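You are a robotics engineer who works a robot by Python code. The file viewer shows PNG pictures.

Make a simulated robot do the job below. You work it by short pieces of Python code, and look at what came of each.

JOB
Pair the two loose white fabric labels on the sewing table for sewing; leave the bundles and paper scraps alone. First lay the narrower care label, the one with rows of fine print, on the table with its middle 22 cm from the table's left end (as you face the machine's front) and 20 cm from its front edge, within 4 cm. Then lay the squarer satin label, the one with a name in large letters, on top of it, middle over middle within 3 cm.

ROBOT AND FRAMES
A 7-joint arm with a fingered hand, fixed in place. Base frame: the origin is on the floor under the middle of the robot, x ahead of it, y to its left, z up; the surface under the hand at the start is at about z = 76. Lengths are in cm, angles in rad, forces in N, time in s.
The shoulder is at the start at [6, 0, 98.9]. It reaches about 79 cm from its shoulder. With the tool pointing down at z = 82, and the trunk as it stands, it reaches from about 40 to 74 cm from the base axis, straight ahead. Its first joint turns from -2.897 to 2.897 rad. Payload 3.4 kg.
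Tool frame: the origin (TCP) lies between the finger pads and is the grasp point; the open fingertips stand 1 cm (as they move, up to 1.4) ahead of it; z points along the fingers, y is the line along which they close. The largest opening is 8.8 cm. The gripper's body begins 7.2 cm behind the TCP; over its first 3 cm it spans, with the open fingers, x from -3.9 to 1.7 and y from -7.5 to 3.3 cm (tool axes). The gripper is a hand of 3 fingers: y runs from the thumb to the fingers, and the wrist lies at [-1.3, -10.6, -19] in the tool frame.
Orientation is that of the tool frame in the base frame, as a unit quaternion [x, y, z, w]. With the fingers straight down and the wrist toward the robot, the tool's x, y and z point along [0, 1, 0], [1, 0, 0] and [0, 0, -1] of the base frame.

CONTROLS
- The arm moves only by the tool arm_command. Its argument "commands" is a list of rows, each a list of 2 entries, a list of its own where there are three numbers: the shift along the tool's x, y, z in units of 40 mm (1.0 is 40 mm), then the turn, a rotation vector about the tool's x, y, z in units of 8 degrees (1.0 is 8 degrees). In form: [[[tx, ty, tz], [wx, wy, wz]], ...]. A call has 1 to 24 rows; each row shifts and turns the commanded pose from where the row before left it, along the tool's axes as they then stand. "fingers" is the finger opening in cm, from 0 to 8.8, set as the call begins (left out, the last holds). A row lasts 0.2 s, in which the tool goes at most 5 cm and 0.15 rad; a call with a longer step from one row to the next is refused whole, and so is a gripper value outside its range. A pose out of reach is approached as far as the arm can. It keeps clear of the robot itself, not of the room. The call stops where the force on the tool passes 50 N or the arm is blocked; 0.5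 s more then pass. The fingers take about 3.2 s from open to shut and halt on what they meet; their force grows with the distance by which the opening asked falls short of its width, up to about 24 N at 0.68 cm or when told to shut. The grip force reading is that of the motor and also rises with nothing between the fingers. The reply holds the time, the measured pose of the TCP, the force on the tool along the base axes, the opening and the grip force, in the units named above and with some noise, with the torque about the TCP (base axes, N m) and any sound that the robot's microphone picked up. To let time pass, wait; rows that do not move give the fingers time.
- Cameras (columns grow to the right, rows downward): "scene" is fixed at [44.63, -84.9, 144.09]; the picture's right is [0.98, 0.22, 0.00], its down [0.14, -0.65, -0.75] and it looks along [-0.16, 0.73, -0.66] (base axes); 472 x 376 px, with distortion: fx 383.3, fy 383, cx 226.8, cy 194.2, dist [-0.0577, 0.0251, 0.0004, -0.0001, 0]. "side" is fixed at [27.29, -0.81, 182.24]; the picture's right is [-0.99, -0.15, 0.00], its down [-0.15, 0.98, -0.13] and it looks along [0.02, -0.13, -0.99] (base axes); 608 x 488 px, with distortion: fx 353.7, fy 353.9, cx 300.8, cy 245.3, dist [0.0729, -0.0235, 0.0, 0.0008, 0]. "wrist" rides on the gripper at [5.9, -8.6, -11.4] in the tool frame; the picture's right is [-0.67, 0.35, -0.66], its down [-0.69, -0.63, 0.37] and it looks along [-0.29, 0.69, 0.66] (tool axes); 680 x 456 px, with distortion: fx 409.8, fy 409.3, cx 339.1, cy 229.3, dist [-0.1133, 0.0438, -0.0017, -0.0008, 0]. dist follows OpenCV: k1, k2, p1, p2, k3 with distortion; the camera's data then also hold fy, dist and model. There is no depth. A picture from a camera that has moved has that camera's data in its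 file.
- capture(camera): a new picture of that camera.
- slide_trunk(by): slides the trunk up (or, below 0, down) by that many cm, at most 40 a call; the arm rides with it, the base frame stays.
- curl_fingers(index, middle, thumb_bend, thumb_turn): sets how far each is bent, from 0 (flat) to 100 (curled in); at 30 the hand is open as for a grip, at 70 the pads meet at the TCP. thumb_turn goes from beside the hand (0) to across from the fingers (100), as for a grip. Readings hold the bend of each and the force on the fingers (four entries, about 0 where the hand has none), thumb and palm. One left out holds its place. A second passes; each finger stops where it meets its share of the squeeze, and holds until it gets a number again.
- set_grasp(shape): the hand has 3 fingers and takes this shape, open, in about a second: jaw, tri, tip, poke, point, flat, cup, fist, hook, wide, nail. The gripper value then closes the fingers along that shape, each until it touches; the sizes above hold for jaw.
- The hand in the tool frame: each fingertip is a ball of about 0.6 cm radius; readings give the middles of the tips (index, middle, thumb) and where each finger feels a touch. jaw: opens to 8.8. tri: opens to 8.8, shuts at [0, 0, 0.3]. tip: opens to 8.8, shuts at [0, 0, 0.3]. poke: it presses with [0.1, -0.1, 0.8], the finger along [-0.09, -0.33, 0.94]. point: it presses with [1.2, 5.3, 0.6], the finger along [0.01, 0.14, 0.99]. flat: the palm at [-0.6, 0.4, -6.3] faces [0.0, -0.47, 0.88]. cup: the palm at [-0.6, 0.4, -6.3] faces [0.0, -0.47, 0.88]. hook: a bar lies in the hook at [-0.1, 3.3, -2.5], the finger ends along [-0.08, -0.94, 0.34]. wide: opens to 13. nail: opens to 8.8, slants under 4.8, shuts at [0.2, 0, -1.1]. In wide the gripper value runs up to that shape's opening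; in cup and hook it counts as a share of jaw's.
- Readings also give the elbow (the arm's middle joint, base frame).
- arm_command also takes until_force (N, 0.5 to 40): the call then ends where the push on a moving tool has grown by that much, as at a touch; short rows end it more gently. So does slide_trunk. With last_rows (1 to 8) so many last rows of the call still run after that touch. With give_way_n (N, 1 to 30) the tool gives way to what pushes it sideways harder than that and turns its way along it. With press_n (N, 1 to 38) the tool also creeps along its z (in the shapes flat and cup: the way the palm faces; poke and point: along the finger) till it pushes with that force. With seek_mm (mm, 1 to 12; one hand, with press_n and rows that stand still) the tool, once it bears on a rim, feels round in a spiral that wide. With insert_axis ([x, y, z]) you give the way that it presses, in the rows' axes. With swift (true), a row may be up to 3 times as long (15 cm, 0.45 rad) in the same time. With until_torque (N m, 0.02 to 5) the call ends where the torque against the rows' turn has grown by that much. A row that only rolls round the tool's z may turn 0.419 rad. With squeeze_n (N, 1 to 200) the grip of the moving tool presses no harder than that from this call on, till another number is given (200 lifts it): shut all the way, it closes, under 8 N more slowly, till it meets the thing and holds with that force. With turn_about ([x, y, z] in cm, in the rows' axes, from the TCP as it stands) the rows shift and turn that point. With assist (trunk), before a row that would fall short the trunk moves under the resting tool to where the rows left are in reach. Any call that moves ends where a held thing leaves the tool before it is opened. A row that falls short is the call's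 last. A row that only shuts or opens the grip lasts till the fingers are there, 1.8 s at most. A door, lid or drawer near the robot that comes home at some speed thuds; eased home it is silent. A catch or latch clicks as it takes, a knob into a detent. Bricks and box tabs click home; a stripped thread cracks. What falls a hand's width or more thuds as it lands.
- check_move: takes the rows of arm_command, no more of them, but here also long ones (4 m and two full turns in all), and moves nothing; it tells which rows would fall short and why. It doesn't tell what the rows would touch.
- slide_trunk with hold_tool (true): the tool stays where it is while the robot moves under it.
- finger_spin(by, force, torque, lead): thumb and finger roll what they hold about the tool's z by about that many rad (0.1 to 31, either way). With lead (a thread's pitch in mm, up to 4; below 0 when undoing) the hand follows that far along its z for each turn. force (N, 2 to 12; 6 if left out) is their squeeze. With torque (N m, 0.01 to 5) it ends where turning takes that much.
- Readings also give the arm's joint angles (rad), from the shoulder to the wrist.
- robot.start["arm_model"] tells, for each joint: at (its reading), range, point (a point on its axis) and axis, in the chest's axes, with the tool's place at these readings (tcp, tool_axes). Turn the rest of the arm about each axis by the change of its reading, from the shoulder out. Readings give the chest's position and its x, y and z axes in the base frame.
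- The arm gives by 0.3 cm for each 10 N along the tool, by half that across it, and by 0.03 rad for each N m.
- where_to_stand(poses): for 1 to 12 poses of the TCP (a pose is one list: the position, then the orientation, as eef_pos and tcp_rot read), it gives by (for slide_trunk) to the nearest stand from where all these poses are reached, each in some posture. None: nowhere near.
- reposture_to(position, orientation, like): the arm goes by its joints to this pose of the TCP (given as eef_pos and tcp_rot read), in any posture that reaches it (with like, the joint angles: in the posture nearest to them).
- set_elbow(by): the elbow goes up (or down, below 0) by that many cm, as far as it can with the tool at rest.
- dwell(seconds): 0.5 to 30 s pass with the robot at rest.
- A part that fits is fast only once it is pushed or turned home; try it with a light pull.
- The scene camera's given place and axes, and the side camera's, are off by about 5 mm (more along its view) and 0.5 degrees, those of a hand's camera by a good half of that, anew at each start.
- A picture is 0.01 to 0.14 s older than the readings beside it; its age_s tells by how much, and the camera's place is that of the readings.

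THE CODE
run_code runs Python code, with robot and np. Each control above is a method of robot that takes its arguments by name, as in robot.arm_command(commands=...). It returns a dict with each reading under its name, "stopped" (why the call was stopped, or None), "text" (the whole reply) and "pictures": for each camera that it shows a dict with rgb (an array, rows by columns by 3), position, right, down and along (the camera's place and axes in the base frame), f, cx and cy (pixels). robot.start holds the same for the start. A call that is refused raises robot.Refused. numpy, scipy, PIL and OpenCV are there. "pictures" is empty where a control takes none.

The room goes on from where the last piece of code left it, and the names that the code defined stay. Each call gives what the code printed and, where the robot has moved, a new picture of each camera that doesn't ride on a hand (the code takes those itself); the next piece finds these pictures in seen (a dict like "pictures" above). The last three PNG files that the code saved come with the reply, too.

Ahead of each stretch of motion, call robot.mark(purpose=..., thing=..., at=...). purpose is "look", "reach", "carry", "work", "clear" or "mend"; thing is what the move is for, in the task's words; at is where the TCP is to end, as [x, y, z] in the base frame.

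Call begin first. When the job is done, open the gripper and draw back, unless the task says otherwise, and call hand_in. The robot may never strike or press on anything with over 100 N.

Request:
begin()

```text
The code runs in /workdir/runs/start0.
time_s: 0.0
eef_pos: [39.09, 9.46, 103.29]
tcp_rot: [0.707, 0.707, 0.0, 0.0]
force: [0.4, 0.0, -0.6]
ft_torque: [0.01, -0.01, 0.02]
gripper_width: 8.79
grip_force: 0.1
shape: jaw
bend: [30.0, 30.0, 30.0, 97.0]
finger forces: [0.1, 0.0, 0.0, 0.0, 0.1, 0.1]
fingertips: [[0.59, 4.94, 0.21], [-0.91, 5.02, 0.28], [-0.04, -5.04, 0.08]]
joint angles: [-0.41, -0.407, -0.049, 2.149, -0.323, 0.81, 0.511]
elbow: [-0.3, -2.82, 124.32]
trunk travel left (down, up): [-46.2, 12.8]
chest position: [-0.17, -0.0, 98.96]
chest axes: [[1.0, -0.0002, 0.0007], [0.0002, 1.0, -0.0006], [-0.0007, 0.0006, 1.0]]
at 0 s; pictures: scene, side
```

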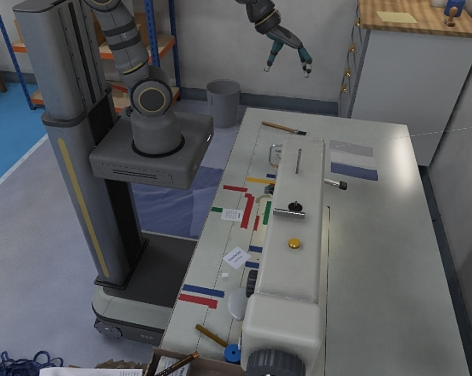

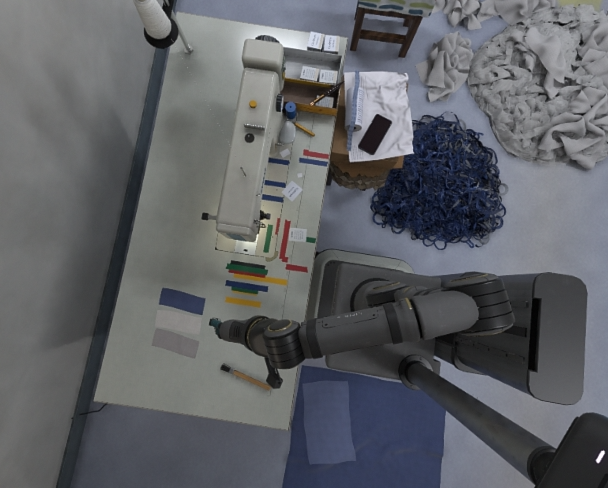

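```python
import cv2, json
from PIL import Image
print(robot.start.keys())
print(robot.start['arm_model'])
P=robot.start['pictures']
for k,v in P.items():
    print(k,{a:b for a,b in v.items() if a!='rgb'})
def crop(p,box,s,name):
    im=Image.fromarray(p['rgb'] if isinstance(p,dict) else p).crop(box)
    im=im.resize((int(im.width*s),int(im.height*s)),Image.BICUBIC); im.save(name)
crop(P['side'],(220,120,350,300),6,'a.png')
crop(P['scene'],(170,160,310,330),6,'b.png')
w=robot.capture(camera='wrist')
print(w.keys())
W=w['pictures']['wrist']
print({a:b for a,b in W.items() if a!='rgb'})
crop(W,(0,0,680,456),1.5,'c.png')
```

```text
dict_keys(['stopped', 'text', 'time_s', 'eef_pos', 'tcp_rot', 'force', 'ft_torque', 'gripper_width', 'grip_force', 'shape', 'bend', 'finger forces', 'fingertips', 'joint angles', 'elbow', 'trunk travel left (down, up)', 'chest position', 'chest axes', 'pictures', 'arm_model'])
{'at': [-0.4098, -0.40596, -0.04922, 2.1478, -0.32341, 0.81001, 0.51173], 'range': [[-2.86234, 2.86234], [-1.46608, 2.05949], [-2.56563, 2.56563], [0.03491, 2.56563], [-2.86234, 2.86234], [-2.00713, 2.00713], [-3.00197, 3.00197]], 'point': [[6.06, -0.05, -15.32], [6.07, -0.06, 0.03], [3.25, -1.29, 7.21], [-0.39, -3.07, 25.31], [9.32, 0.6, 26.98], [28.73, 8.08, 23.37], [32.94, 8.09, 17.77]], 'axis': [[-0.0007, 0.0006, -1.0], [-0.3985, 0.9172, 0.0008], [-0.3615, -0.1579, 0.9189], [-0.3564, 0.9341, 0.0203], [0.9193, 0.3545, -0.171], [-0.391, 0.8722, -0.2938], [0.6013, 0.0004, -0.7991]], 'slides': [False, False, False, False, False, False, False], 'tcp': [39.31, 9.36, 4.38], 'tool_axes': [[0.0002, 1.0, 0.0006], [1.0, -0.0002, -0.0007], [-0.0007, 0.0006, -1.0]]}
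scene {'position': array([ 44.63, -84.9 , 144.09]), 'right': array([0.9765, 0.2154, 0.    ]), 'down': array([ 0.1425, -0.6462, -0.7497]), 'along': array([-0.1615,  0.7321, -0.6617]), 'f': 383.3, 'cx': 226.8, 'cy': 194.2, 'fy': 383.0, 'dist': array([-0.0577,  0.0251,  0.0004, -0.0001,  0.    ]), 'model': 'radial', 'age_s': 0.104}
wrist {'position': array([ 30.5 ,  15.45, 114.57]), 'right': array([ 0.3484, -0.6692,  0.6564]), 'down': array([-0.6301, -0.6856, -0.3646]), 'along': array([ 0.694 , -0.2865, -0.6605]), 'f': 409.8, 'cx': 339.1, 'cy': 229.3, 'fy': 409.3, 'dist': array([-0.1133,  0.0438, -0.0017, -0.0008,  0.    ]), 'model': 'radial', 'age_s': 0.078}
side {'position': array([ 27.29,  -0.81, 182.24]), 'right': array([-0.9883, -0.1524,  0.    ]), 'down': array([-0.1512,  0.9803, -0.1269]), 'along': array([ 0.0193, -0.1254, -0.9919]), 'f': 353.7, 'cx': 300.8, 'cy': 245.3, 'fy': 353.9, 'dist': array([ 0.0729, -0.0235,  0.    ,  0.0008,  0.    ]), 'model': 'radial', 'age_s': 0.089}
dict_keys(['stopped', 'text', 'taken', 'pictures'])
{'position': array([ 30.5 ,  15.45, 114.57]), 'right': array([ 0.3484, -0.6692,  0.6564]), 'down': array([-0.6301, -0.6856, -0.3646]), 'along': array([ 0.694 , -0.2865, -0.6605]), 'f': 409.8, 'cx': 339.1, 'cy': 229.3, 'fy': 409.3, 'dist': array([-0.1133,  0.0438, -0.0017, -0.0008,  0.    ]), 'model': 'radial', 'age_s': 0.078}
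at 0 s; pictures: a.png, b.png, c.png
```

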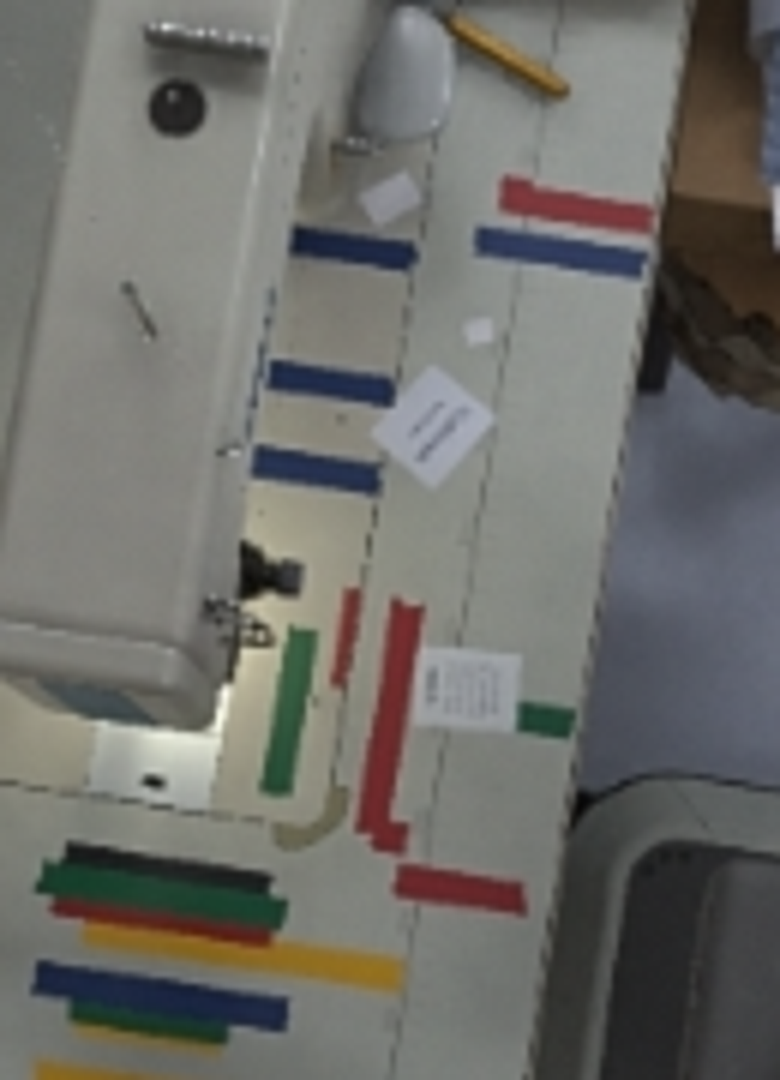

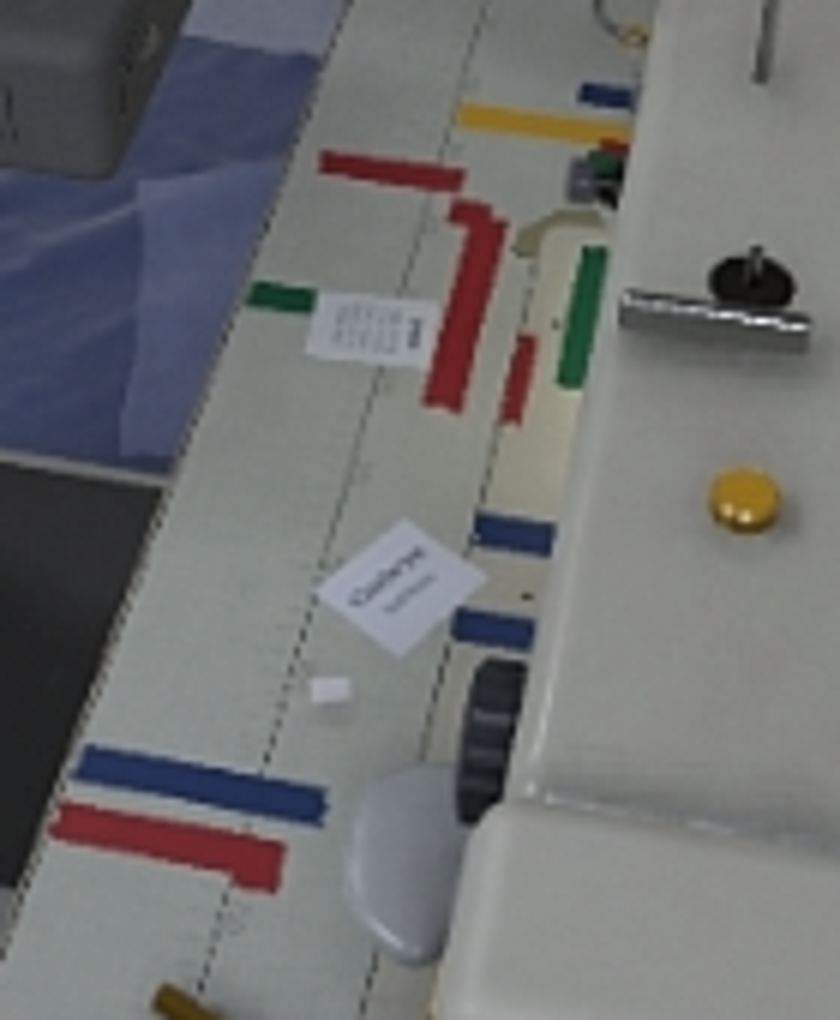

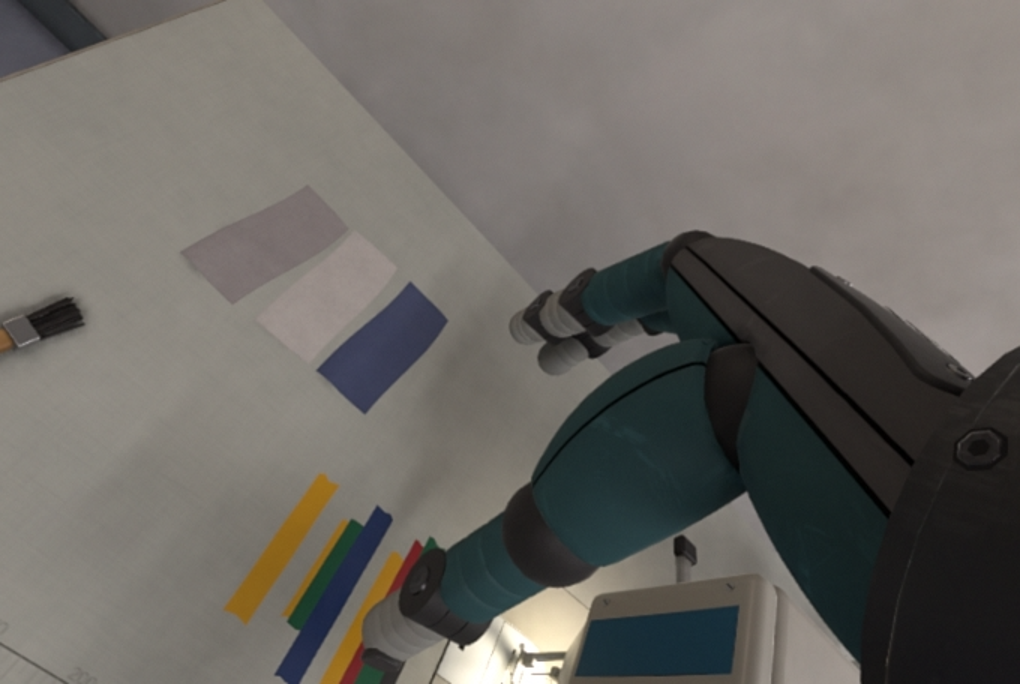

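```python
from scipy.spatial.transform import Rotation as Rot
def K(c): return np.array([[c['f'],0,c['cx']],[0,c['fy'],c['cy']],[0,0,1.]])
def Rm(c): return np.array([c['right'],c['down'],c['along']],float)
def ray(c,u,v):
    n=cv2.undistortPoints(np.array([[[u,v]]],float),K(c),np.array(c['dist'],float))[0,0]
    d=Rm(c).T@np.array([n[0],n[1],1.]); return np.array(c['position'],float),d/np.linalg.norm(d)
def onz(c,u,v,z=76):
    o,d=ray(c,u,v); return o+d*(z-o[2])/d[2]
def proj(c,p):
    p=np.atleast_2d(np.array(p,float)); q=(p-c['position'])@Rm(c).T
    return cv2.projectPoints(q,np.zeros(3),np.zeros(3),K(c),np.array(c['dist'],float))[0][:,0]
def tri(obs):
    A=np.zeros((3,3));b=np.zeros(3);L=[]
    for c,u,v in obs:
        o,d=ray(c,u,v);M=np.eye(3)-np.outer(d,d);A+=M;b+=M@o;L.append((M,o))
    p=np.linalg.solve(A,b); return p,[round(float(np.linalg.norm(M@(p-o))),2) for M,o in L]
np.set_printoptions(precision=2,suppress=True)
def avg(cam,n=8):
    ps=[robot.capture(camera=cam)['pictures'][cam] for i in range(n)]
    p=dict(ps[-1]); p['rgb']=np.clip(np.mean([q['rgb'].astype(float) for q in ps],0),0,255).astype(np.uint8); return p
S0=avg('side');C0=avg('scene');W0=avg('wrist',4)
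sa=lambda x,y:(220+(x+.5)/6-.5,120+(y+.5)/6-.5)
sb=lambda x,y:(170+(x+.5)/6-.5,160+(y+.5)/6-.5)
pairs={'care_a':((420,646),(433,368)),'care_b':((522,655),(305,356)),'care_c':((516,733),(320,292)),'care_d':((413,725),(445,302)),
'sat_a':((435,365),(400,657)),'sat_b':((497,420),(316,594)),'sat_c':((433,490),(405,518)),'sat_d':((372,434),(488,578)),
'red':((526,914),(322,150)),'blue':((641,277),(84,745)),'yel':((402,992),(461,102)),'scrap':((479,331),(330,690))}
for k,(a,b) in pairs.items():
    print(k,tri([(S0,*sa(*a)),(C0,*sb(*b))]),onz(S0,*sa(*a)),onz(C0,*sb(*b)))
crop(S0,(70,0,380,450),3,'a.png')
crop(C0,(130,80,472,376),3.5,'b.png')
```

```text
care_a (array([ 33.72, -19.08,  76.48]), [0.17, 0.17]) [ 33.58 -19.2   76.  ] [ 33.81 -18.58  76.  ]
care_b (array([ 28.47, -19.44,  76.39]), [0.09, 0.09]) [ 28.39 -19.53  76.  ] [ 28.47 -19.04  76.  ]
care_c (array([ 28.19, -15.47,  76.31]), [0.1, 0.1]) [ 28.09 -15.53  76.  ] [ 28.21 -15.13  76.  ]
care_d (array([ 33.46, -15.05,  76.42]), [0.19, 0.19]) [ 33.3  -15.14  76.  ] [ 33.57 -14.58  76.  ]
sat_a (array([ 35.27, -33.7 ,  76.26]), [0.18, 0.18]) [ 35.11 -33.82  76.  ] [ 35.41 -33.46  76.  ]
sat_b (array([ 31.63, -31.37,  76.11]), [0.13, 0.13]) [ 31.51 -31.43  76.  ] [ 31.74 -31.25  76.  ]
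sat_c (array([ 34.25, -27.19,  76.38]), [0.09, 0.09]) [ 34.19 -27.3   76.  ] [ 34.28 -26.85  76.  ]
sat_d (array([ 37.84, -29.56,  76.52]), [0.15, 0.15]) [ 37.74 -29.72  76.  ] [ 37.93 -29.1   76.  ]
red (array([26.29, -6.55, 76.59]), [0.06, 0.06]) [26.22 -6.59 76.  ] [26.19 -5.85 76.  ]
blue (array([ 25.32, -39.92,  76.34]), [0.02, 0.02]) [ 25.29 -40.05  76.  ] [ 25.24 -39.69  76.  ]
yel (array([31.82, -1.8 , 76.63]), [0.11, 0.11]) [31.73 -1.83 76.  ] [31.81 -1.   76.  ]
scrap (array([ 33.21, -35.78,  76.42]), [0.09, 0.09]) [ 33.14 -35.94  76.  ] [ 33.23 -35.46  76.  ]
at 0 s; pictures: a.png, b.png
```

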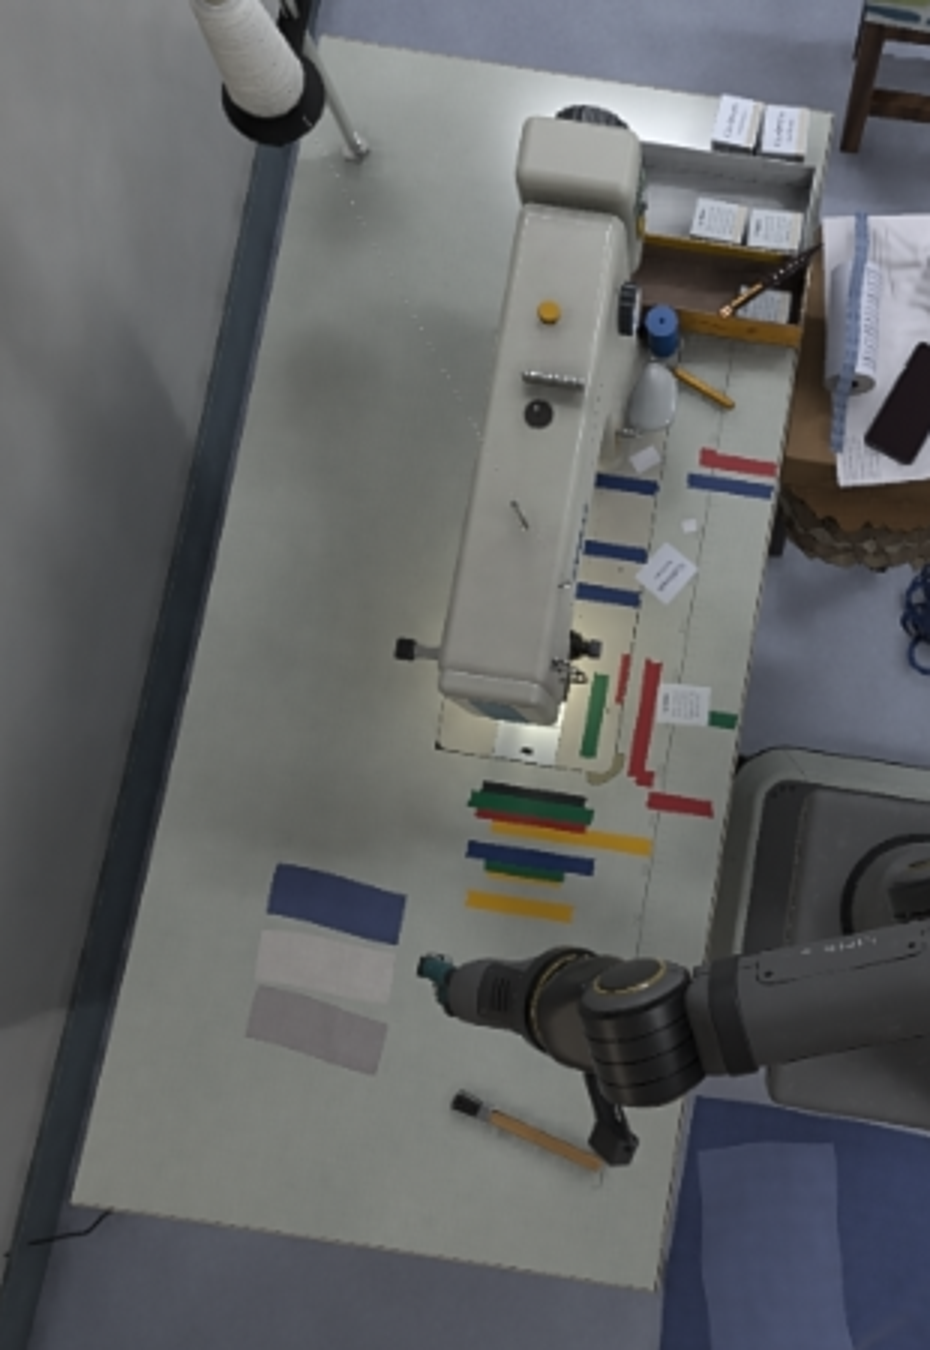

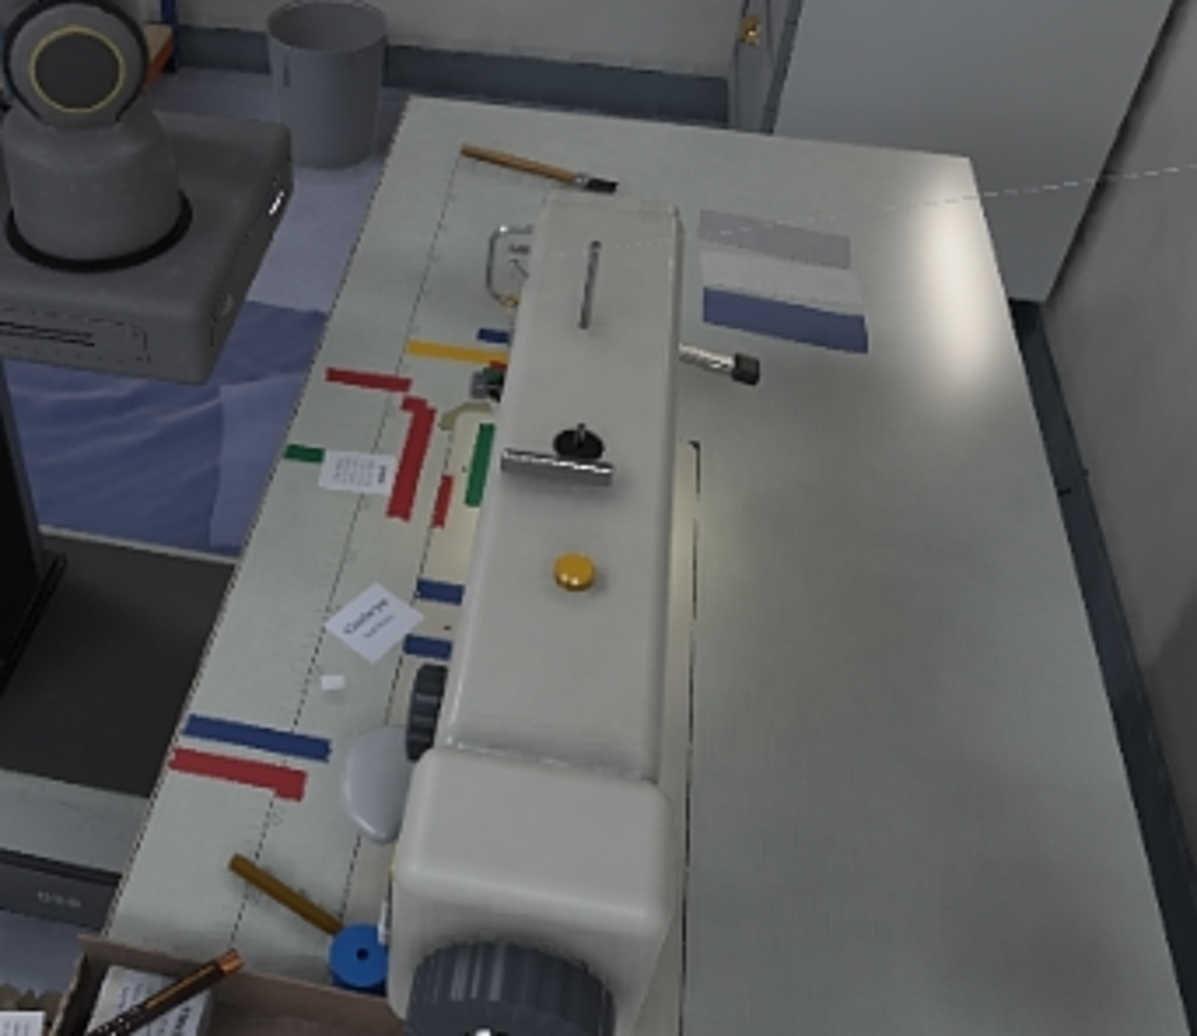

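```python
sa=lambda x,y:(70+(x+.5)/3-.5,(y+.5)/3-.5)
sb=lambda x,y:(130+(x+.5)/3.5-.5,80+(y+.5)/3.5-.5)
pairs={'FL':((655,1290),(410,97)),'BL':((71,1203),(968,158)),'yelcap':((548,312),(574,570)),'lever':((405,649),(746,370)),
'tension':((598,649),(474,383)),'bar_front':((583,383),(504,458)),'bar_back':((524,376),(611,472)),'pin':((514,503),(596,243)),'guard':((584,678),(492,262)),
'brush_e':((599,1168),(463,150)),'brush_t':((453,1100),(616,186)),'dial':((622,308),(412,712)),'spool':((661,321),(361,955)),'lamp':((652,396),(378,785)),'top_fl':((545,690),(550,203)),'top_bl':((443,680),(676,208))}
for k,(a,b) in pairs.items():
    print(k,tri([(S0,*sa(*a)),(C0,*sb(*b))]),onz(S0,*sa(*a),76.3),onz(C0,*sb(*b),76.3))
for a in [(833,113),(320,35),(738,730),(776,480)]: print(onz(S0,*sa(*a),76.3))
def ortho(c,x0,x1,y0,y1,s=20,z=76.3,grid=5,name=None):
    # picture up = +x, left = +y
    xs=np.linspace(x1,x0,int((x1-x0)*s)+1); ys=np.linspace(y1,y0,int((y1-y0)*s)+1)
    X,Y=np.meshgrid(xs,ys,indexing='ij'); pts=np.stack([X,Y,np.full_like(X,z)],-1).reshape(-1,3)
    q=(pts-c['position'])@Rm(c).T
    n=q[:,:2]/q[:,2:]; r2=(n**2).sum(1); k1,k2,p1,p2,_=c['dist']; f=1+k1*r2+k2*r2*r2
    u=(n[:,0]*f+2*p1*n[:,0]*n[:,1]+p2*(r2+2*n[:,0]**2))*c['f']+c['cx']; v=(n[:,1]*f+p1*(r2+2*n[:,1]**2)+2*p2*n[:,0]*n[:,1])*c['fy']+c['cy']
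    u[q[:,2]<=0]=-9
    im=cv2.remap(c['rgb'],u.reshape(X.shape).astype(np.float32),v.reshape(X.shape).astype(np.float32),cv2.INTER_CUBIC)
    if grid:
        ov=im.copy()
        for x in np.arange(np.ceil(x0/grid)*grid,x1+.01,grid):
            r=int(round((x1-x)*s)); cv2.line(ov,(0,r),(im.shape[1],r),(0,255,255),1); cv2.putText(im,'%g'%x,(2,r-2),0,.45,(255,0,0),1); cv2.putText(ov,'%g'%x,(2,r-2),0,.45,(255,0,0),1)
        for y in np.arange(np.ceil(y0/grid)*grid,y1+.01,grid):
            r=int(round((y1-y)*s)); cv2.line(ov,(r,0),(r,im.shape[0]),(0,255,255),1); cv2.putText(im,'%g'%y,(r+2,12),0,.45,(255,0,0),1); cv2.putText(ov,'%g'%y,(r+2,12),0,.45,(255,0,0),1)
        im=cv2.addWeighted(im,.75,ov,.25,0)
    if name: Image.fromarray(im).save(name)
    return im
ortho(S0,20,85,-55,40,13,name='a.png');ortho(C0,20,85,-55,40,13,name='b.png');ortho(W0,20,85,-25,40,13,name='c.png')
```

```text
FL (array([25.02, 37.35, 76.66]), [0.0, 0.0]) [25.01 37.48 76.3 ] [24.92 38.   76.3 ]
BL (array([79.82, 37.49, 76.72]), [0.23, 0.23]) [79.76 37.61 76.3 ] [80.3  38.43 76.3 ]
yelcap (array([ 46.15, -44.18,  99.3 ]), [0.09, 0.09]) [ 51.26 -56.21  76.3 ] [ 47.07 -23.24  76.3 ]
lever (array([ 55.64, -16.36,  89.7 ]), [0.15, 0.15]) [ 59.57 -18.61  76.3 ] [58.54  0.61 76.3 ]
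tension (array([ 38.92, -19.31,  88.01]), [0.05, 0.05]) [ 40.31 -21.62  76.3 ] [37.78 -5.6  76.3 ]
bar_front (array([ 42.24, -38.39,  99.92]), [0.1, 0.1]) [ 46.4  -49.18  76.3 ] [ 41.11 -13.47  76.3 ]
bar_back (array([ 47.18, -38.24,  99.88]), [0.22, 0.22]) [ 52.59 -48.96  76.3 ] [ 48.86 -13.26  76.3 ]
pin (array([ 45.08, -26.19, 104.45]), [0.14, 0.14]) [ 51.33 -35.38  76.3 ] [45.64 15.61 76.3 ]
guard (array([ 38.95, -15.36,  94.76]), [0.15, 0.15]) [ 41.22 -18.46  76.3 ] [37.02 10.73 76.3 ]
brush_e (array([31.92, 27.62, 76.96]), [0.02, 0.02]) [31.93 27.79 76.3 ] [31.81 28.72 76.3 ]
brush_t (array([46.63, 23.55, 77.43]), [0.12, 0.12]) [46.72 23.8  76.3 ] [46.79 25.45 76.3 ]
dial (array([ 40.53, -48.77,  93.34]), [0.52, 0.52]) [ 43.68 -57.86  76.3 ] [ 38.48 -36.8   76.3 ]
spool (array([ 38.95, -54.66,  80.85]), [0.06, 0.06]) [ 39.42 -57.09  76.3 ] [ 38.6  -52.47  76.3 ]
lamp (array([ 38.25, -46.11,  82.52]), [0.13, 0.13]) [ 39.08 -48.91  76.3 ] [ 37.46 -42.23  76.3 ]
top_fl (array([ 41.73, -13.31,  98.23]), [0.47, 0.47]) [ 44.91 -16.64  76.3 ] [41.02 21.17 76.3 ]
top_bl (array([ 49.59, -12.83,  98.69]), [0.26, 0.26]) [ 55.22 -16.07  76.3 ] [52.43 22.9  76.3 ]
[ 24.9  -82.46  76.3 ]
[ 80.09 -82.45  76.3 ]
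[ 25.02 -15.58  76.3 ]
[ 25.   -41.95  76.3 ]
at 0 s; pictures: a.png, b.png, c.png
```

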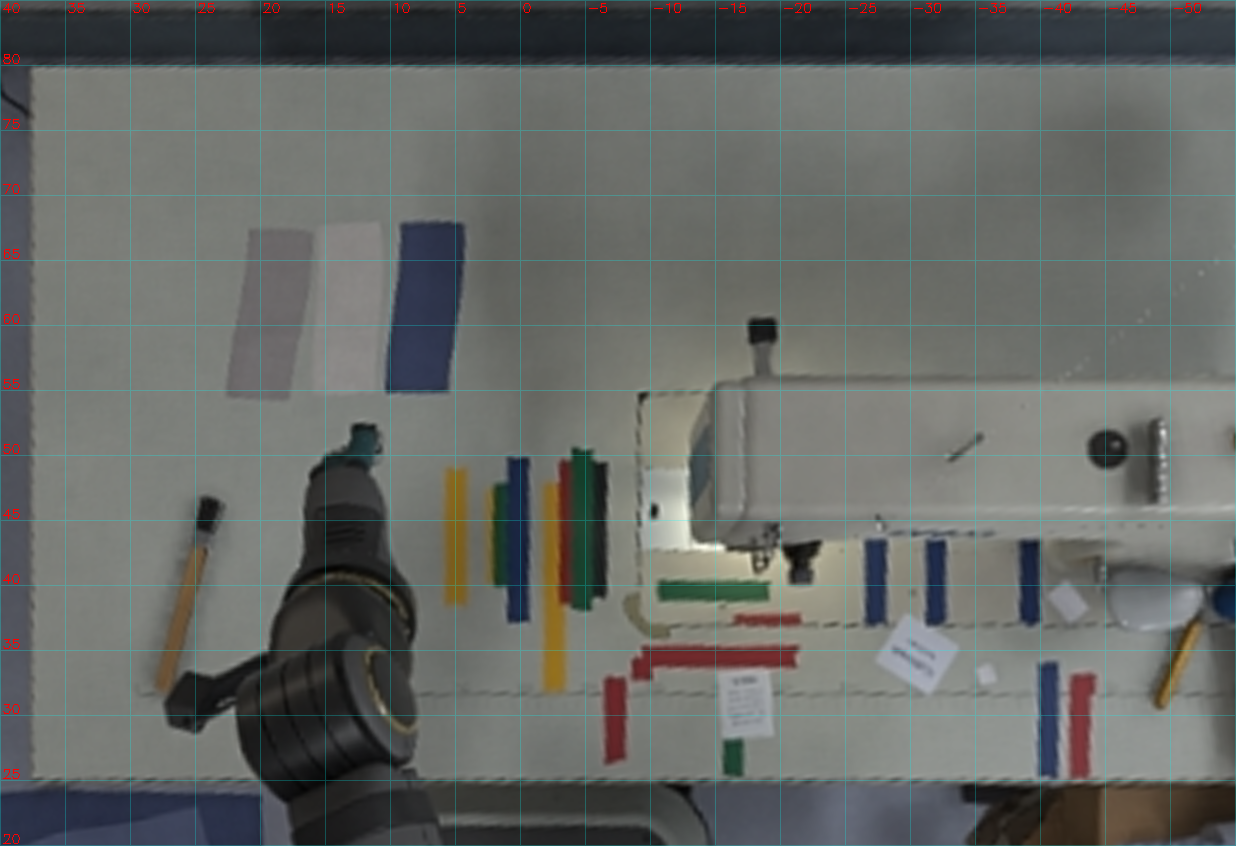

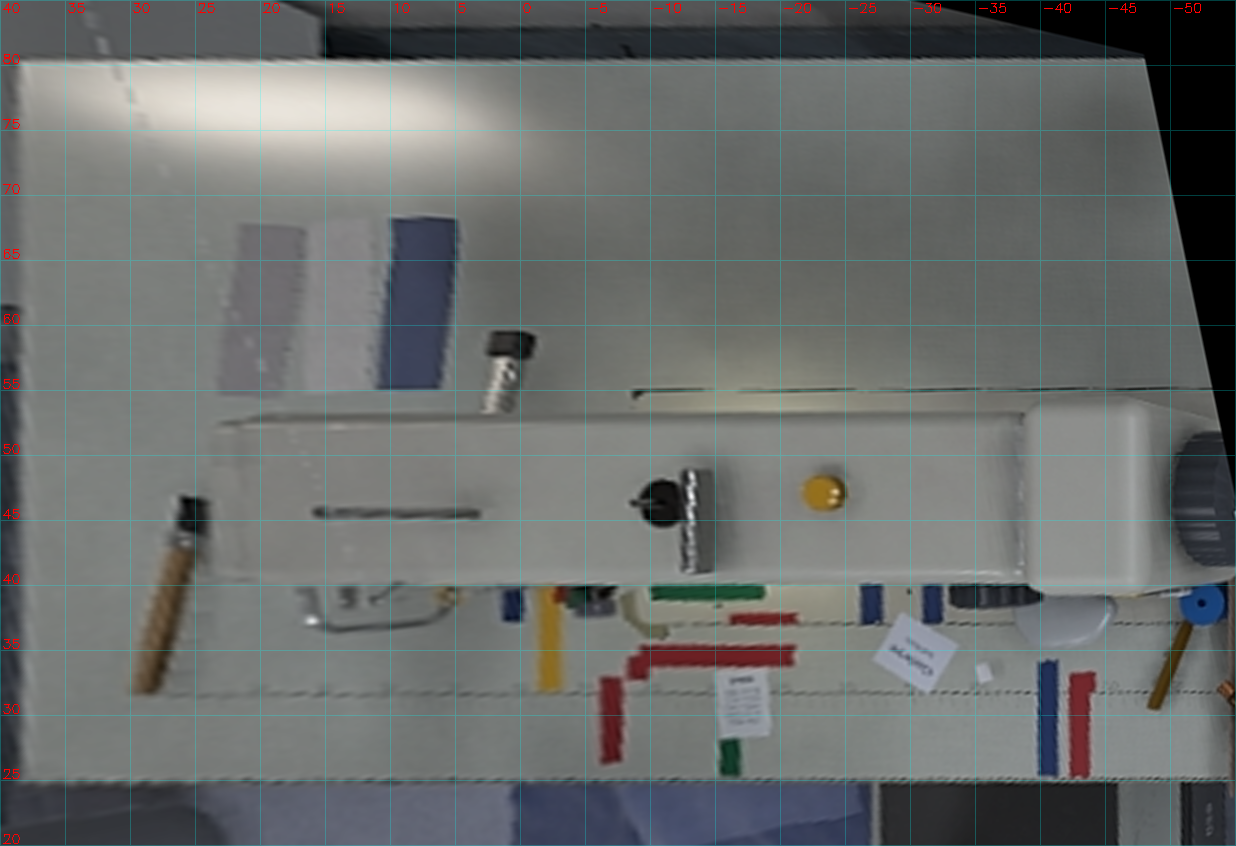

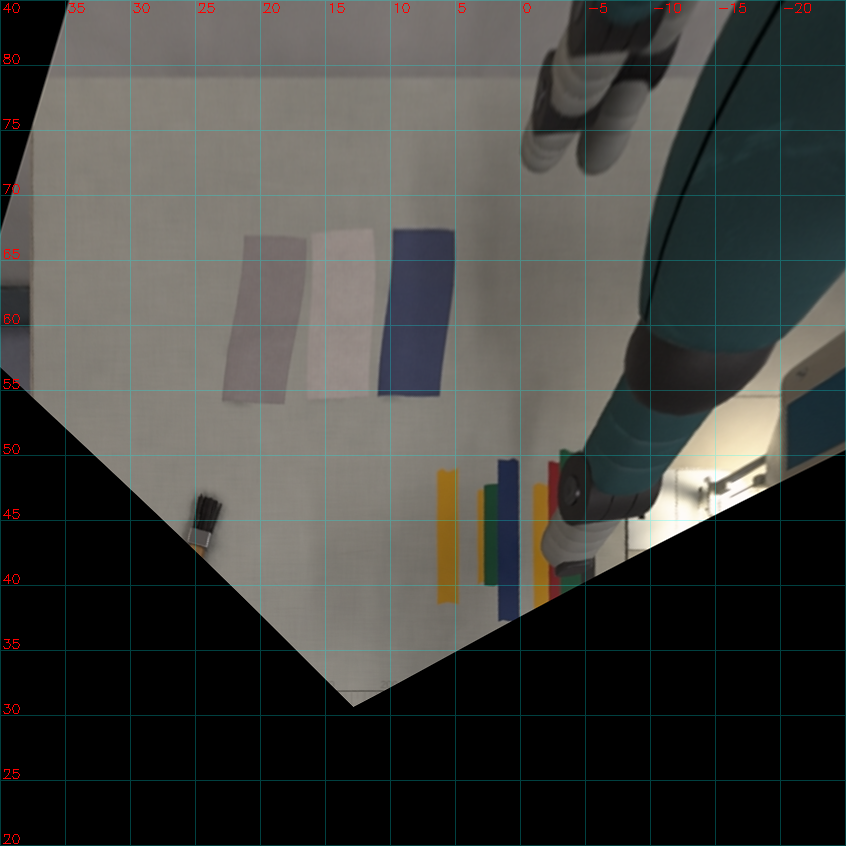

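```python
def Rtool(yaw,tilt=0):
    a=np.radians(yaw); y=np.array([np.cos(a),np.sin(a),0]); z=np.array([0,0,-1.]); x=np.cross(y,z)
    return Rot.from_matrix(np.array([x,y,z]).T)*Rot.from_rotvec([np.radians(tilt),0,0])
def rows_from(p0,R0,poses):
    rows=[];p=np.array(p0,float);R=R0
    for q,Q in poses:
        t=R.inv().apply(np.array(q)-p)/4; w=(R.inv()*Q).as_rotvec()/np.radians(8)
        rows.append([[float(a) for a in t],[float(a) for a in w]]);p=np.array(q,float);R=Q
    return rows
p0=np.array(robot.start['eef_pos']);R0=Rot.from_quat(robot.start['tcp_rot'])
care=np.array([30.95,-17.25]);sat=np.array([34.75,-30.45]);tgt=np.array([45,15.5])
seq=[([31,-5,92],Rtool(2)),([*care,82],Rtool(4)),([*care,77],Rtool(4)),([*care,84],Rtool(4)),([32,-5,86],Rtool(0)),([*tgt,84],Rtool(0)),([*tgt,77],Rtool(0)),([*tgt,86],Rtool(0)),([31,-10,86],Rtool(30)),([*sat,82],Rtool(58)),([*sat,77],Rtool(58))]
r=robot.check_move(commands=rows_from(p0,R0,seq));print(r['text'])
r=robot.where_to_stand(poses=[[*map(float,p),*map(float,Q.as_quat())] for p,Q in seq]);print(r['text'])
for p,Q in seq:
    print(p,robot.where_to_stand(poses=[[*map(float,p),*map(float,Q.as_quat())]])['text'])
```

```text
would fall short: row 1, 2, 3, 4, 5, 6, 9 (row 1: joint 4 at its end (1 is at the shoulder); short by 6.1 cm and 0.0 rad; another posture of the arm reaches the last pose; with assist the robot looks for a place from which the rows are in reach)
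fingertips at the last pose, as now bent (base frame): [[37.1, -26.1, 76.8], [38.3, -26.7, 76.7], [32.2, -34.7, 76.9]]
by: None
[31, -5, 92] by: -30.0
[np.float64(30.95), np.float64(-17.25), 82] by: 0.0
[np.float64(30.95), np.float64(-17.25), 77] by: 0.0
[np.float64(30.95), np.float64(-17.25), 84] by: 0.0
[32, -5, 86] by: -40.0
[np.float64(45.0), np.float64(15.5), 84] by: 0.0
[np.float64(45.0), np.float64(15.5), 77] by: 0.0
[np.float64(45.0), np.float64(15.5), 86] by: 0.0
[31, -10, 86] by: 0.0
[np.float64(34.75), np.float64(-30.45), 82] by: 0.0
[np.float64(34.75), np.float64(-30.45), 77] by: 0.0
at 0 s; pictures: scene, side
```

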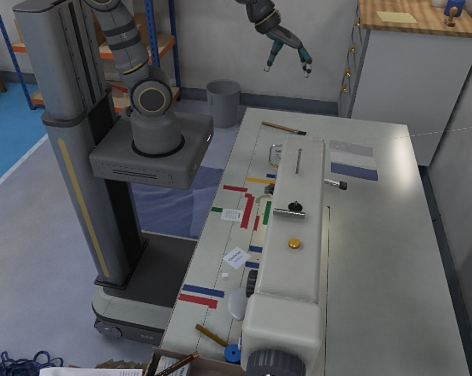

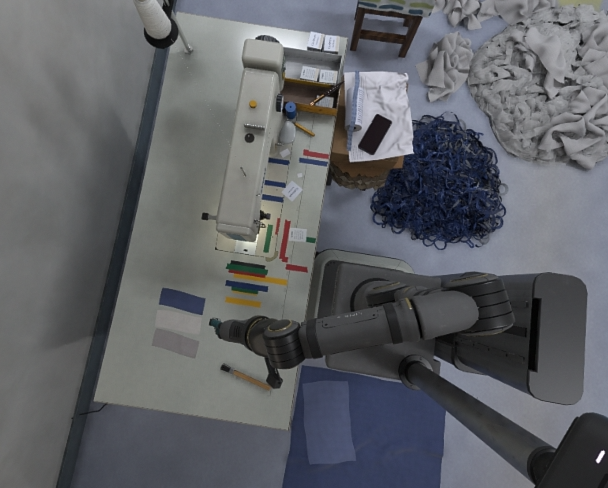

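```python
AM=robot.start['arm_model']
q_at=np.array(AM['at']);rng=np.array(AM['range']);PT=np.array(AM['point']);AX=np.array(AM['axis']);AX/=np.linalg.norm(AX,axis=1)[:,None]
T0=np.array(AM['tcp']);TA=np.array(AM['tool_axes']).T
chest0=np.array(robot.start['chest position'])
def fk(q,tr=0):
    R=np.eye(3);t=np.zeros(3);pts=[];axs=[]
    for i in range(7):
        pts.append(R@PT[i]+t);axs.append(R@AX[i])
        Ri=Rot.from_rotvec(AX[i]*(q[i]-q_at[i])).as_matrix()
        t=t+R@(PT[i]-Ri@PT[i]);R=R@Ri
    off=chest0+[0,0,tr]
    return R@T0+t+off,R@TA,np.array(pts)+off,np.array(axs)
for q4 in [2.148,2.3,2.4,2.5,2.565]:
    q=q_at.copy();q[3]=q4;p,R,pts,_=fk(q);print(q4,np.linalg.norm(pts[5]-pts[1]))
print(fk(np.zeros(7))[2])
def ik(p,Q,q,tr=0,it=60):
    q=np.array(q,float)
    for k in range(it):
        pp,R,pts,axs=fk(q,tr)
        e=np.r_[(np.array(p)-pp)/20,(Q*Rot.from_matrix(R).inv()).as_rotvec()]
        if np.linalg.norm(e)<1e-4:break
        J=np.vstack([np.cross(axs,pp-pts).T/20,axs.T])
        for rep in range(2):
            dq=J.T@np.linalg.solve(J@J.T+1e-4*np.eye(6),e)
            bad=((q+dq>rng[:,1])&(q>=rng[:,1]-1e-6))|((q+dq<rng[:,0])&(q<=rng[:,0]+1e-6))
            if not bad.any():break
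            J[:,bad]=0
        dq*=min(1,.2/np.abs(dq).max());q=np.clip(q+dq,rng[:,0],rng[:,1])
    return q,np.linalg.norm(e[:3])*20,np.linalg.norm(e[3:])
def wd(p,Q,tr): return np.linalg.norm(np.array(p)+Q.apply([-1.3,-10.6,-19])-[5.9,0,99+tr])
for tr in [0,6,12.5]:
  for yaw in [-86,-32,4,30,45,58,94]:
    print(tr,yaw,[round(wd(p,Rtool(yaw),tr),1) for p in ([*care,77],[*care,81],[33,-8,81],[38,0,81],[*tgt,77],[*tgt,84],[*sat,77],[*sat,82])])
```

```text
2.148 33.52880784051221
2.3 29.930905110026043
2.4 27.47762282520106
2.5 24.96561538177345
2.565 23.305809317594537
[[  5.89  -0.05  83.64]
 [  5.9   -0.06  98.99]
 [  5.91  -0.06 106.8 ]
 [  9.35  -0.07 125.03]
 [  5.93  -0.08 134.97]
 [  5.95  -0.09 156.08]
 [  5.95  -0.09 163.09]]
0 -86 [np.float64(24.2), np.float64(24.0), np.float64(25.2), np.float64(31.9), np.float64(45.4), np.float64(45.4), np.float64(33.6), np.float64(33.5)]
0 -32 [np.float64(20.2), np.float64(20.0), np.float64(17.8), np.float64(22.9), np.float64(35.7), np.float64(35.8), np.float64(32.4), np.float64(32.3)]
0 4 [np.float64(24.4), np.float64(24.2), np.float64(19.4), np.float64(21.7), np.float64(31.8), np.float64(31.9), np.float64(37.4), np.float64(37.4)]
0 30 [np.float64(29.0), np.float64(28.9), np.float64(23.5), np.float64(24.5), np.float64(32.0), np.float64(32.1), np.float64(42.2), np.float64(42.2)]
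0 45 [np.float64(31.8), np.float64(31.6), np.float64(26.3), np.float64(26.9), np.float64(33.4), np.float64(33.5), np.float64(44.9), np.float64(44.8)]
0 58 [np.float64(34.0), np.float64(33.9), np.float64(28.7), np.float64(29.3), np.float64(35.2), np.float64(35.3), np.float64(47.0), np.float64(47.0)]
0 94 [np.float64(38.9), np.float64(38.8), np.float64(34.5), np.float64(35.7), np.float64(41.5), np.float64(41.6), np.float64(51.4), np.float64(51.3)]
6 -86 [np.float64(25.6), np.float64(24.5), np.float64(25.7), np.float64(32.2), np.float64(46.2), np.float64(45.3), np.float64(34.6), np.float64(33.7)]
6 -32 [np.float64(21.9), np.float64(20.6), np.float64(18.5), np.float64(23.4), np.float64(36.7), np.float64(35.6), np.float64(33.5), np.float64(32.5)]
6 4 [np.float64(25.8), np.float64(24.7), np.float64(20.0), np.float64(22.3), np.float64(32.9), np.float64(31.7), np.float64(38.4), np.float64(37.5)]
6 30 [np.float64(30.2), np.float64(29.3), np.float64(24.0), np.float64(24.9), np.float64(33.1), np.float64(32.0), np.float64(43.1), np.float64(42.3)]
6 45 [np.float64(32.9), np.float64(32.0), np.float64(26.8), np.float64(27.3), np.float64(34.5), np.float64(33.3), np.float64(45.7), np.float64(45.0)]
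6 58 [np.float64(35.0), np.float64(34.2), np.float64(29.1), np.float64(29.7), np.float64(36.2), np.float64(35.1), np.float64(47.8), np.float64(47.1)]
6 94 [np.float64(39.8), np.float64(39.1), np.float64(34.9), np.float64(36.1), np.float64(42.4), np.float64(41.5), np.float64(52.1), np.float64(51.4)]
12.5 -86 [np.float64(28.6), np.float64(26.6), np.float64(27.7), np.float64(33.9), np.float64(47.8), np.float64(46.1), np.float64(36.8), np.float64(35.0)]
12.5 -32 [np.float64(25.3), np.float64(23.0), np.float64(21.2), np.float64(25.6), np.float64(38.8), np.float64(36.6), np.float64(35.8), np.float64(33.9)]
12.5 4 [np.float64(28.7), np.float64(26.8), np.float64(22.6), np.float64(24.6), np.float64(35.2), np.float64(32.7), np.float64(40.4), np.float64(38.8)]
12.5 30 [np.float64(32.8), np.float64(31.1), np.float64(26.2), np.float64(27.0), np.float64(35.5), np.float64(33.0), np.float64(44.9), np.float64(43.4)]
12.5 45 [np.float64(35.2), np.float64(33.6), np.float64(28.7), np.float64(29.2), np.float64(36.7), np.float64(34.4), np.float64(47.4), np.float64(46.0)]
12.5 58 [np.float64(37.2), np.float64(35.8), np.float64(30.9), np.float64(31.4), np.float64(38.3), np.float64(36.1), np.float64(49.4), np.float64(48.1)]
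12.5 94 [np.float64(41.7), np.float64(40.4), np.float64(36.4), np.float64(37.5), np.float64(44.2), np.float64(42.3), np.float64(53.6), np.float64(52.3)]
at 0 s; pictures: none, as the robot has not moved
```

```python
print(onz(C0,213,116,83.6),onz(C0,190,170,83.6),onz(S0,352,290,83.6))
def bez(P,n,ease=True):
    from math import comb
    P=np.array(P,float);m=len(P)-1;t=np.linspace(0,1,401)
    B=sum(comb(m,i)*((1-t)**(m-i)*t**i)[:,None]*P[i] for i in range(m+1))
    s=np.r_[0,np.cumsum(np.linalg.norm(np.diff(B[:,:3],axis=0),axis=1))];s/=s[-1]
    u=np.arange(1,n+1)/n
    if ease:u=.7*(.5-.5*np.cos(np.pi*u))+.3*u
    return np.array([np.interp(u,s,B[:,k]) for k in range(B.shape[1])]).T
def poses(W): return [(w[:3],Rtool(w[3])) for w in W]
def sim(W,q):
    for p,Q in poses(W):
        q,e,er=ik(p,Q,q);print(p,round(wd(p,Q,0),1),q,round(e,2),fk(q)[2][3])
    return q
W1=bez([[*p0,0],[31,-8,103,8],[*care,99,10],[*care,80,10]],16)
q=sim(W1,q_at)
rows1=rows_from(p0,R0,poses(W1))
print(max(np.linalg.norm(r[0])*4 for r in rows1))
print(robot.check_move(commands=rows_from(p0,R0,poses(np.vstack([W1,[*care,76.8,10],[*care,79,10],[32,-13,81,25],[35,-6,81,42],[40,5,81,54],[*tgt,80,58],[*tgt,77,58]]))))['text'])
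```

```text
[17.74 17.06 83.6 ] [ 18.6  -10.82  83.6 ] [13.36 -3.15 83.6 ]
[ 38.64   8.47 103.27] 32.9 [-0.41 -0.44 -0.07  2.17 -0.32  0.81  0.48] 0.0 [ -1.28  -3.48 124.02]
[ 37.96   6.97 103.22] 32.1 [-0.41 -0.49 -0.12  2.21 -0.3   0.81  0.42] 0.0 [ -2.3   -4.12 123.61]
[ 37.1    4.97 103.11] 31.2 [-0.42 -0.55 -0.18  2.25 -0.29  0.81  0.33] 0.0 [ -3.56  -4.92 123.01]
[ 36.1    2.51 102.91] 30.2 [-0.42 -0.61 -0.25  2.29 -0.29  0.82  0.24] 0.0 [ -4.96  -5.85 122.19]
[ 35.02  -0.33 102.53] 29.3 [-0.42 -0.68 -0.35  2.32 -0.29  0.83  0.12] 0.0 [ -6.37  -6.8  121.21]
[ 33.94  -3.46 101.87] 28.7 [-0.42 -0.75 -0.46  2.35 -0.31  0.84  0.  ] 0.0 [ -7.66  -7.72 120.14]
[ 32.94  -6.74 100.77] 28.2 [-0.41 -0.8  -0.58  2.37 -0.33  0.85 -0.13] 0.0 [ -8.67  -8.54 119.13]
[32.11 -9.91 99.05] 27.8 [-0.42 -0.84 -0.72  2.39 -0.36  0.83 -0.25] 0.0 [ -9.28  -9.31 118.32]
[ 31.53 -12.64  96.61] 27.4 [-0.43 -0.85 -0.87  2.4  -0.4   0.79 -0.37] 0.0 [ -9.44 -10.08 117.8 ]
[ 31.2  -14.64  93.64] 26.9 [-0.47 -0.85 -1.02  2.43 -0.44  0.73 -0.46] 0.0 [ -9.17 -10.91 117.56]
[ 31.04 -15.91  90.51] 26.3 [-0.51 -0.83 -1.16  2.45 -0.48  0.64 -0.53] 0.0 [ -8.54 -11.83 117.5 ]
[ 30.98 -16.64  87.54] 25.8 [-0.58 -0.82 -1.3   2.47 -0.51  0.55 -0.58] 0.0 [ -7.67 -12.82 117.5 ]
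[ 30.96 -17.01  84.91] 25.5 [-0.65 -0.8  -1.44  2.48 -0.55  0.46 -0.61] 0.0 [ -6.69 -13.83 117.47]
[ 30.95 -17.18  82.74] 25.3 [-0.72 -0.79 -1.55  2.49 -0.58  0.39 -0.63] 0.0 [ -5.73 -14.77 117.38]
[ 30.95 -17.24  81.09] 25.2 [-0.78 -0.78 -1.64  2.49 -0.61  0.33 -0.63] 0.0 [ -4.91 -15.53 117.26]
[ 30.95 -17.25  80.  ] 25.2 [-0.82 -0.78 -1.71  2.49 -0.63  0.29 -0.64] 0.0 [ -4.32 -16.05 117.15]
3.7068930266580273
every row is in reach
fingertips at the last pose, as now bent (base frame): [[47.3, 19.9, 76.8], [48.6, 19.2, 76.7], [42.5, 11.2, 76.9]]
at 0 s; pictures: scene, side
```

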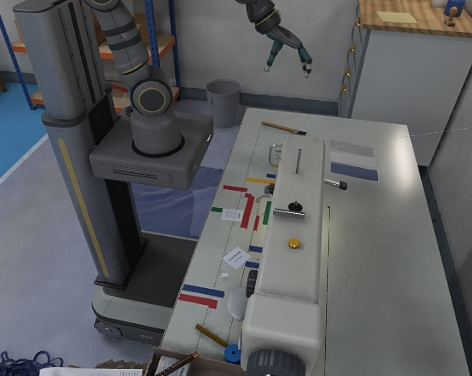

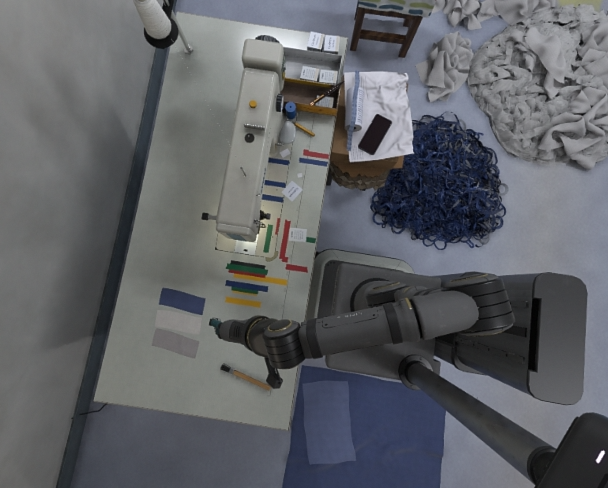

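```python
def show(r): print(r['text'])
robot.mark(purpose='reach',thing='care label',at=[30.95,-17.25,77.3])
r=robot.arm_command(commands=rows1,fingers=2.8);show(r)
W=avg('wrist',4);crop(W,(0,0,680,456),1.7,'c.png')
ortho(W,24,42,-36,-10,40,z=76.2,grid=2,name='a.png')
```

```text
time_s: 5.7
eef_pos: [31.1, -17.33, 80.19]
tcp_rot: [0.644, 0.765, -0.002, -0.001]
force: [0.2, -0.1, -0.6]
ft_torque: [0.04, -0.01, 0.02]
gripper_width: 2.81
grip_force: 0.2
shape: jaw
bend: [57.0, 57.0, 56.0, 100.0]
finger forces: [0.0, 0.0, 0.0, 0.1, 0.0, 0.0]
fingertips: [[0.51, 1.98, 0.45], [-0.85, 2.02, 0.34], [0.04, -2.14, 0.19]]
joint angles: [0.33, 0.159, -0.614, 2.487, 1.342, 0.674, -2.257]
elbow: [11.85, -4.03, 124.21]
joints allow a turn about the tool's z of: [0.175, -3.316]
trunk travel left (down, up): [-46.2, 12.8]
chest position: [-0.16, -0.04, 98.94]
chest axes: [[1.0, 0.0, 0.0006], [0.0, 1.0, -0.0002], [-0.0006, 0.0002, 1.0]]
at 6 s; pictures: scene, side, c.png, a.png
```

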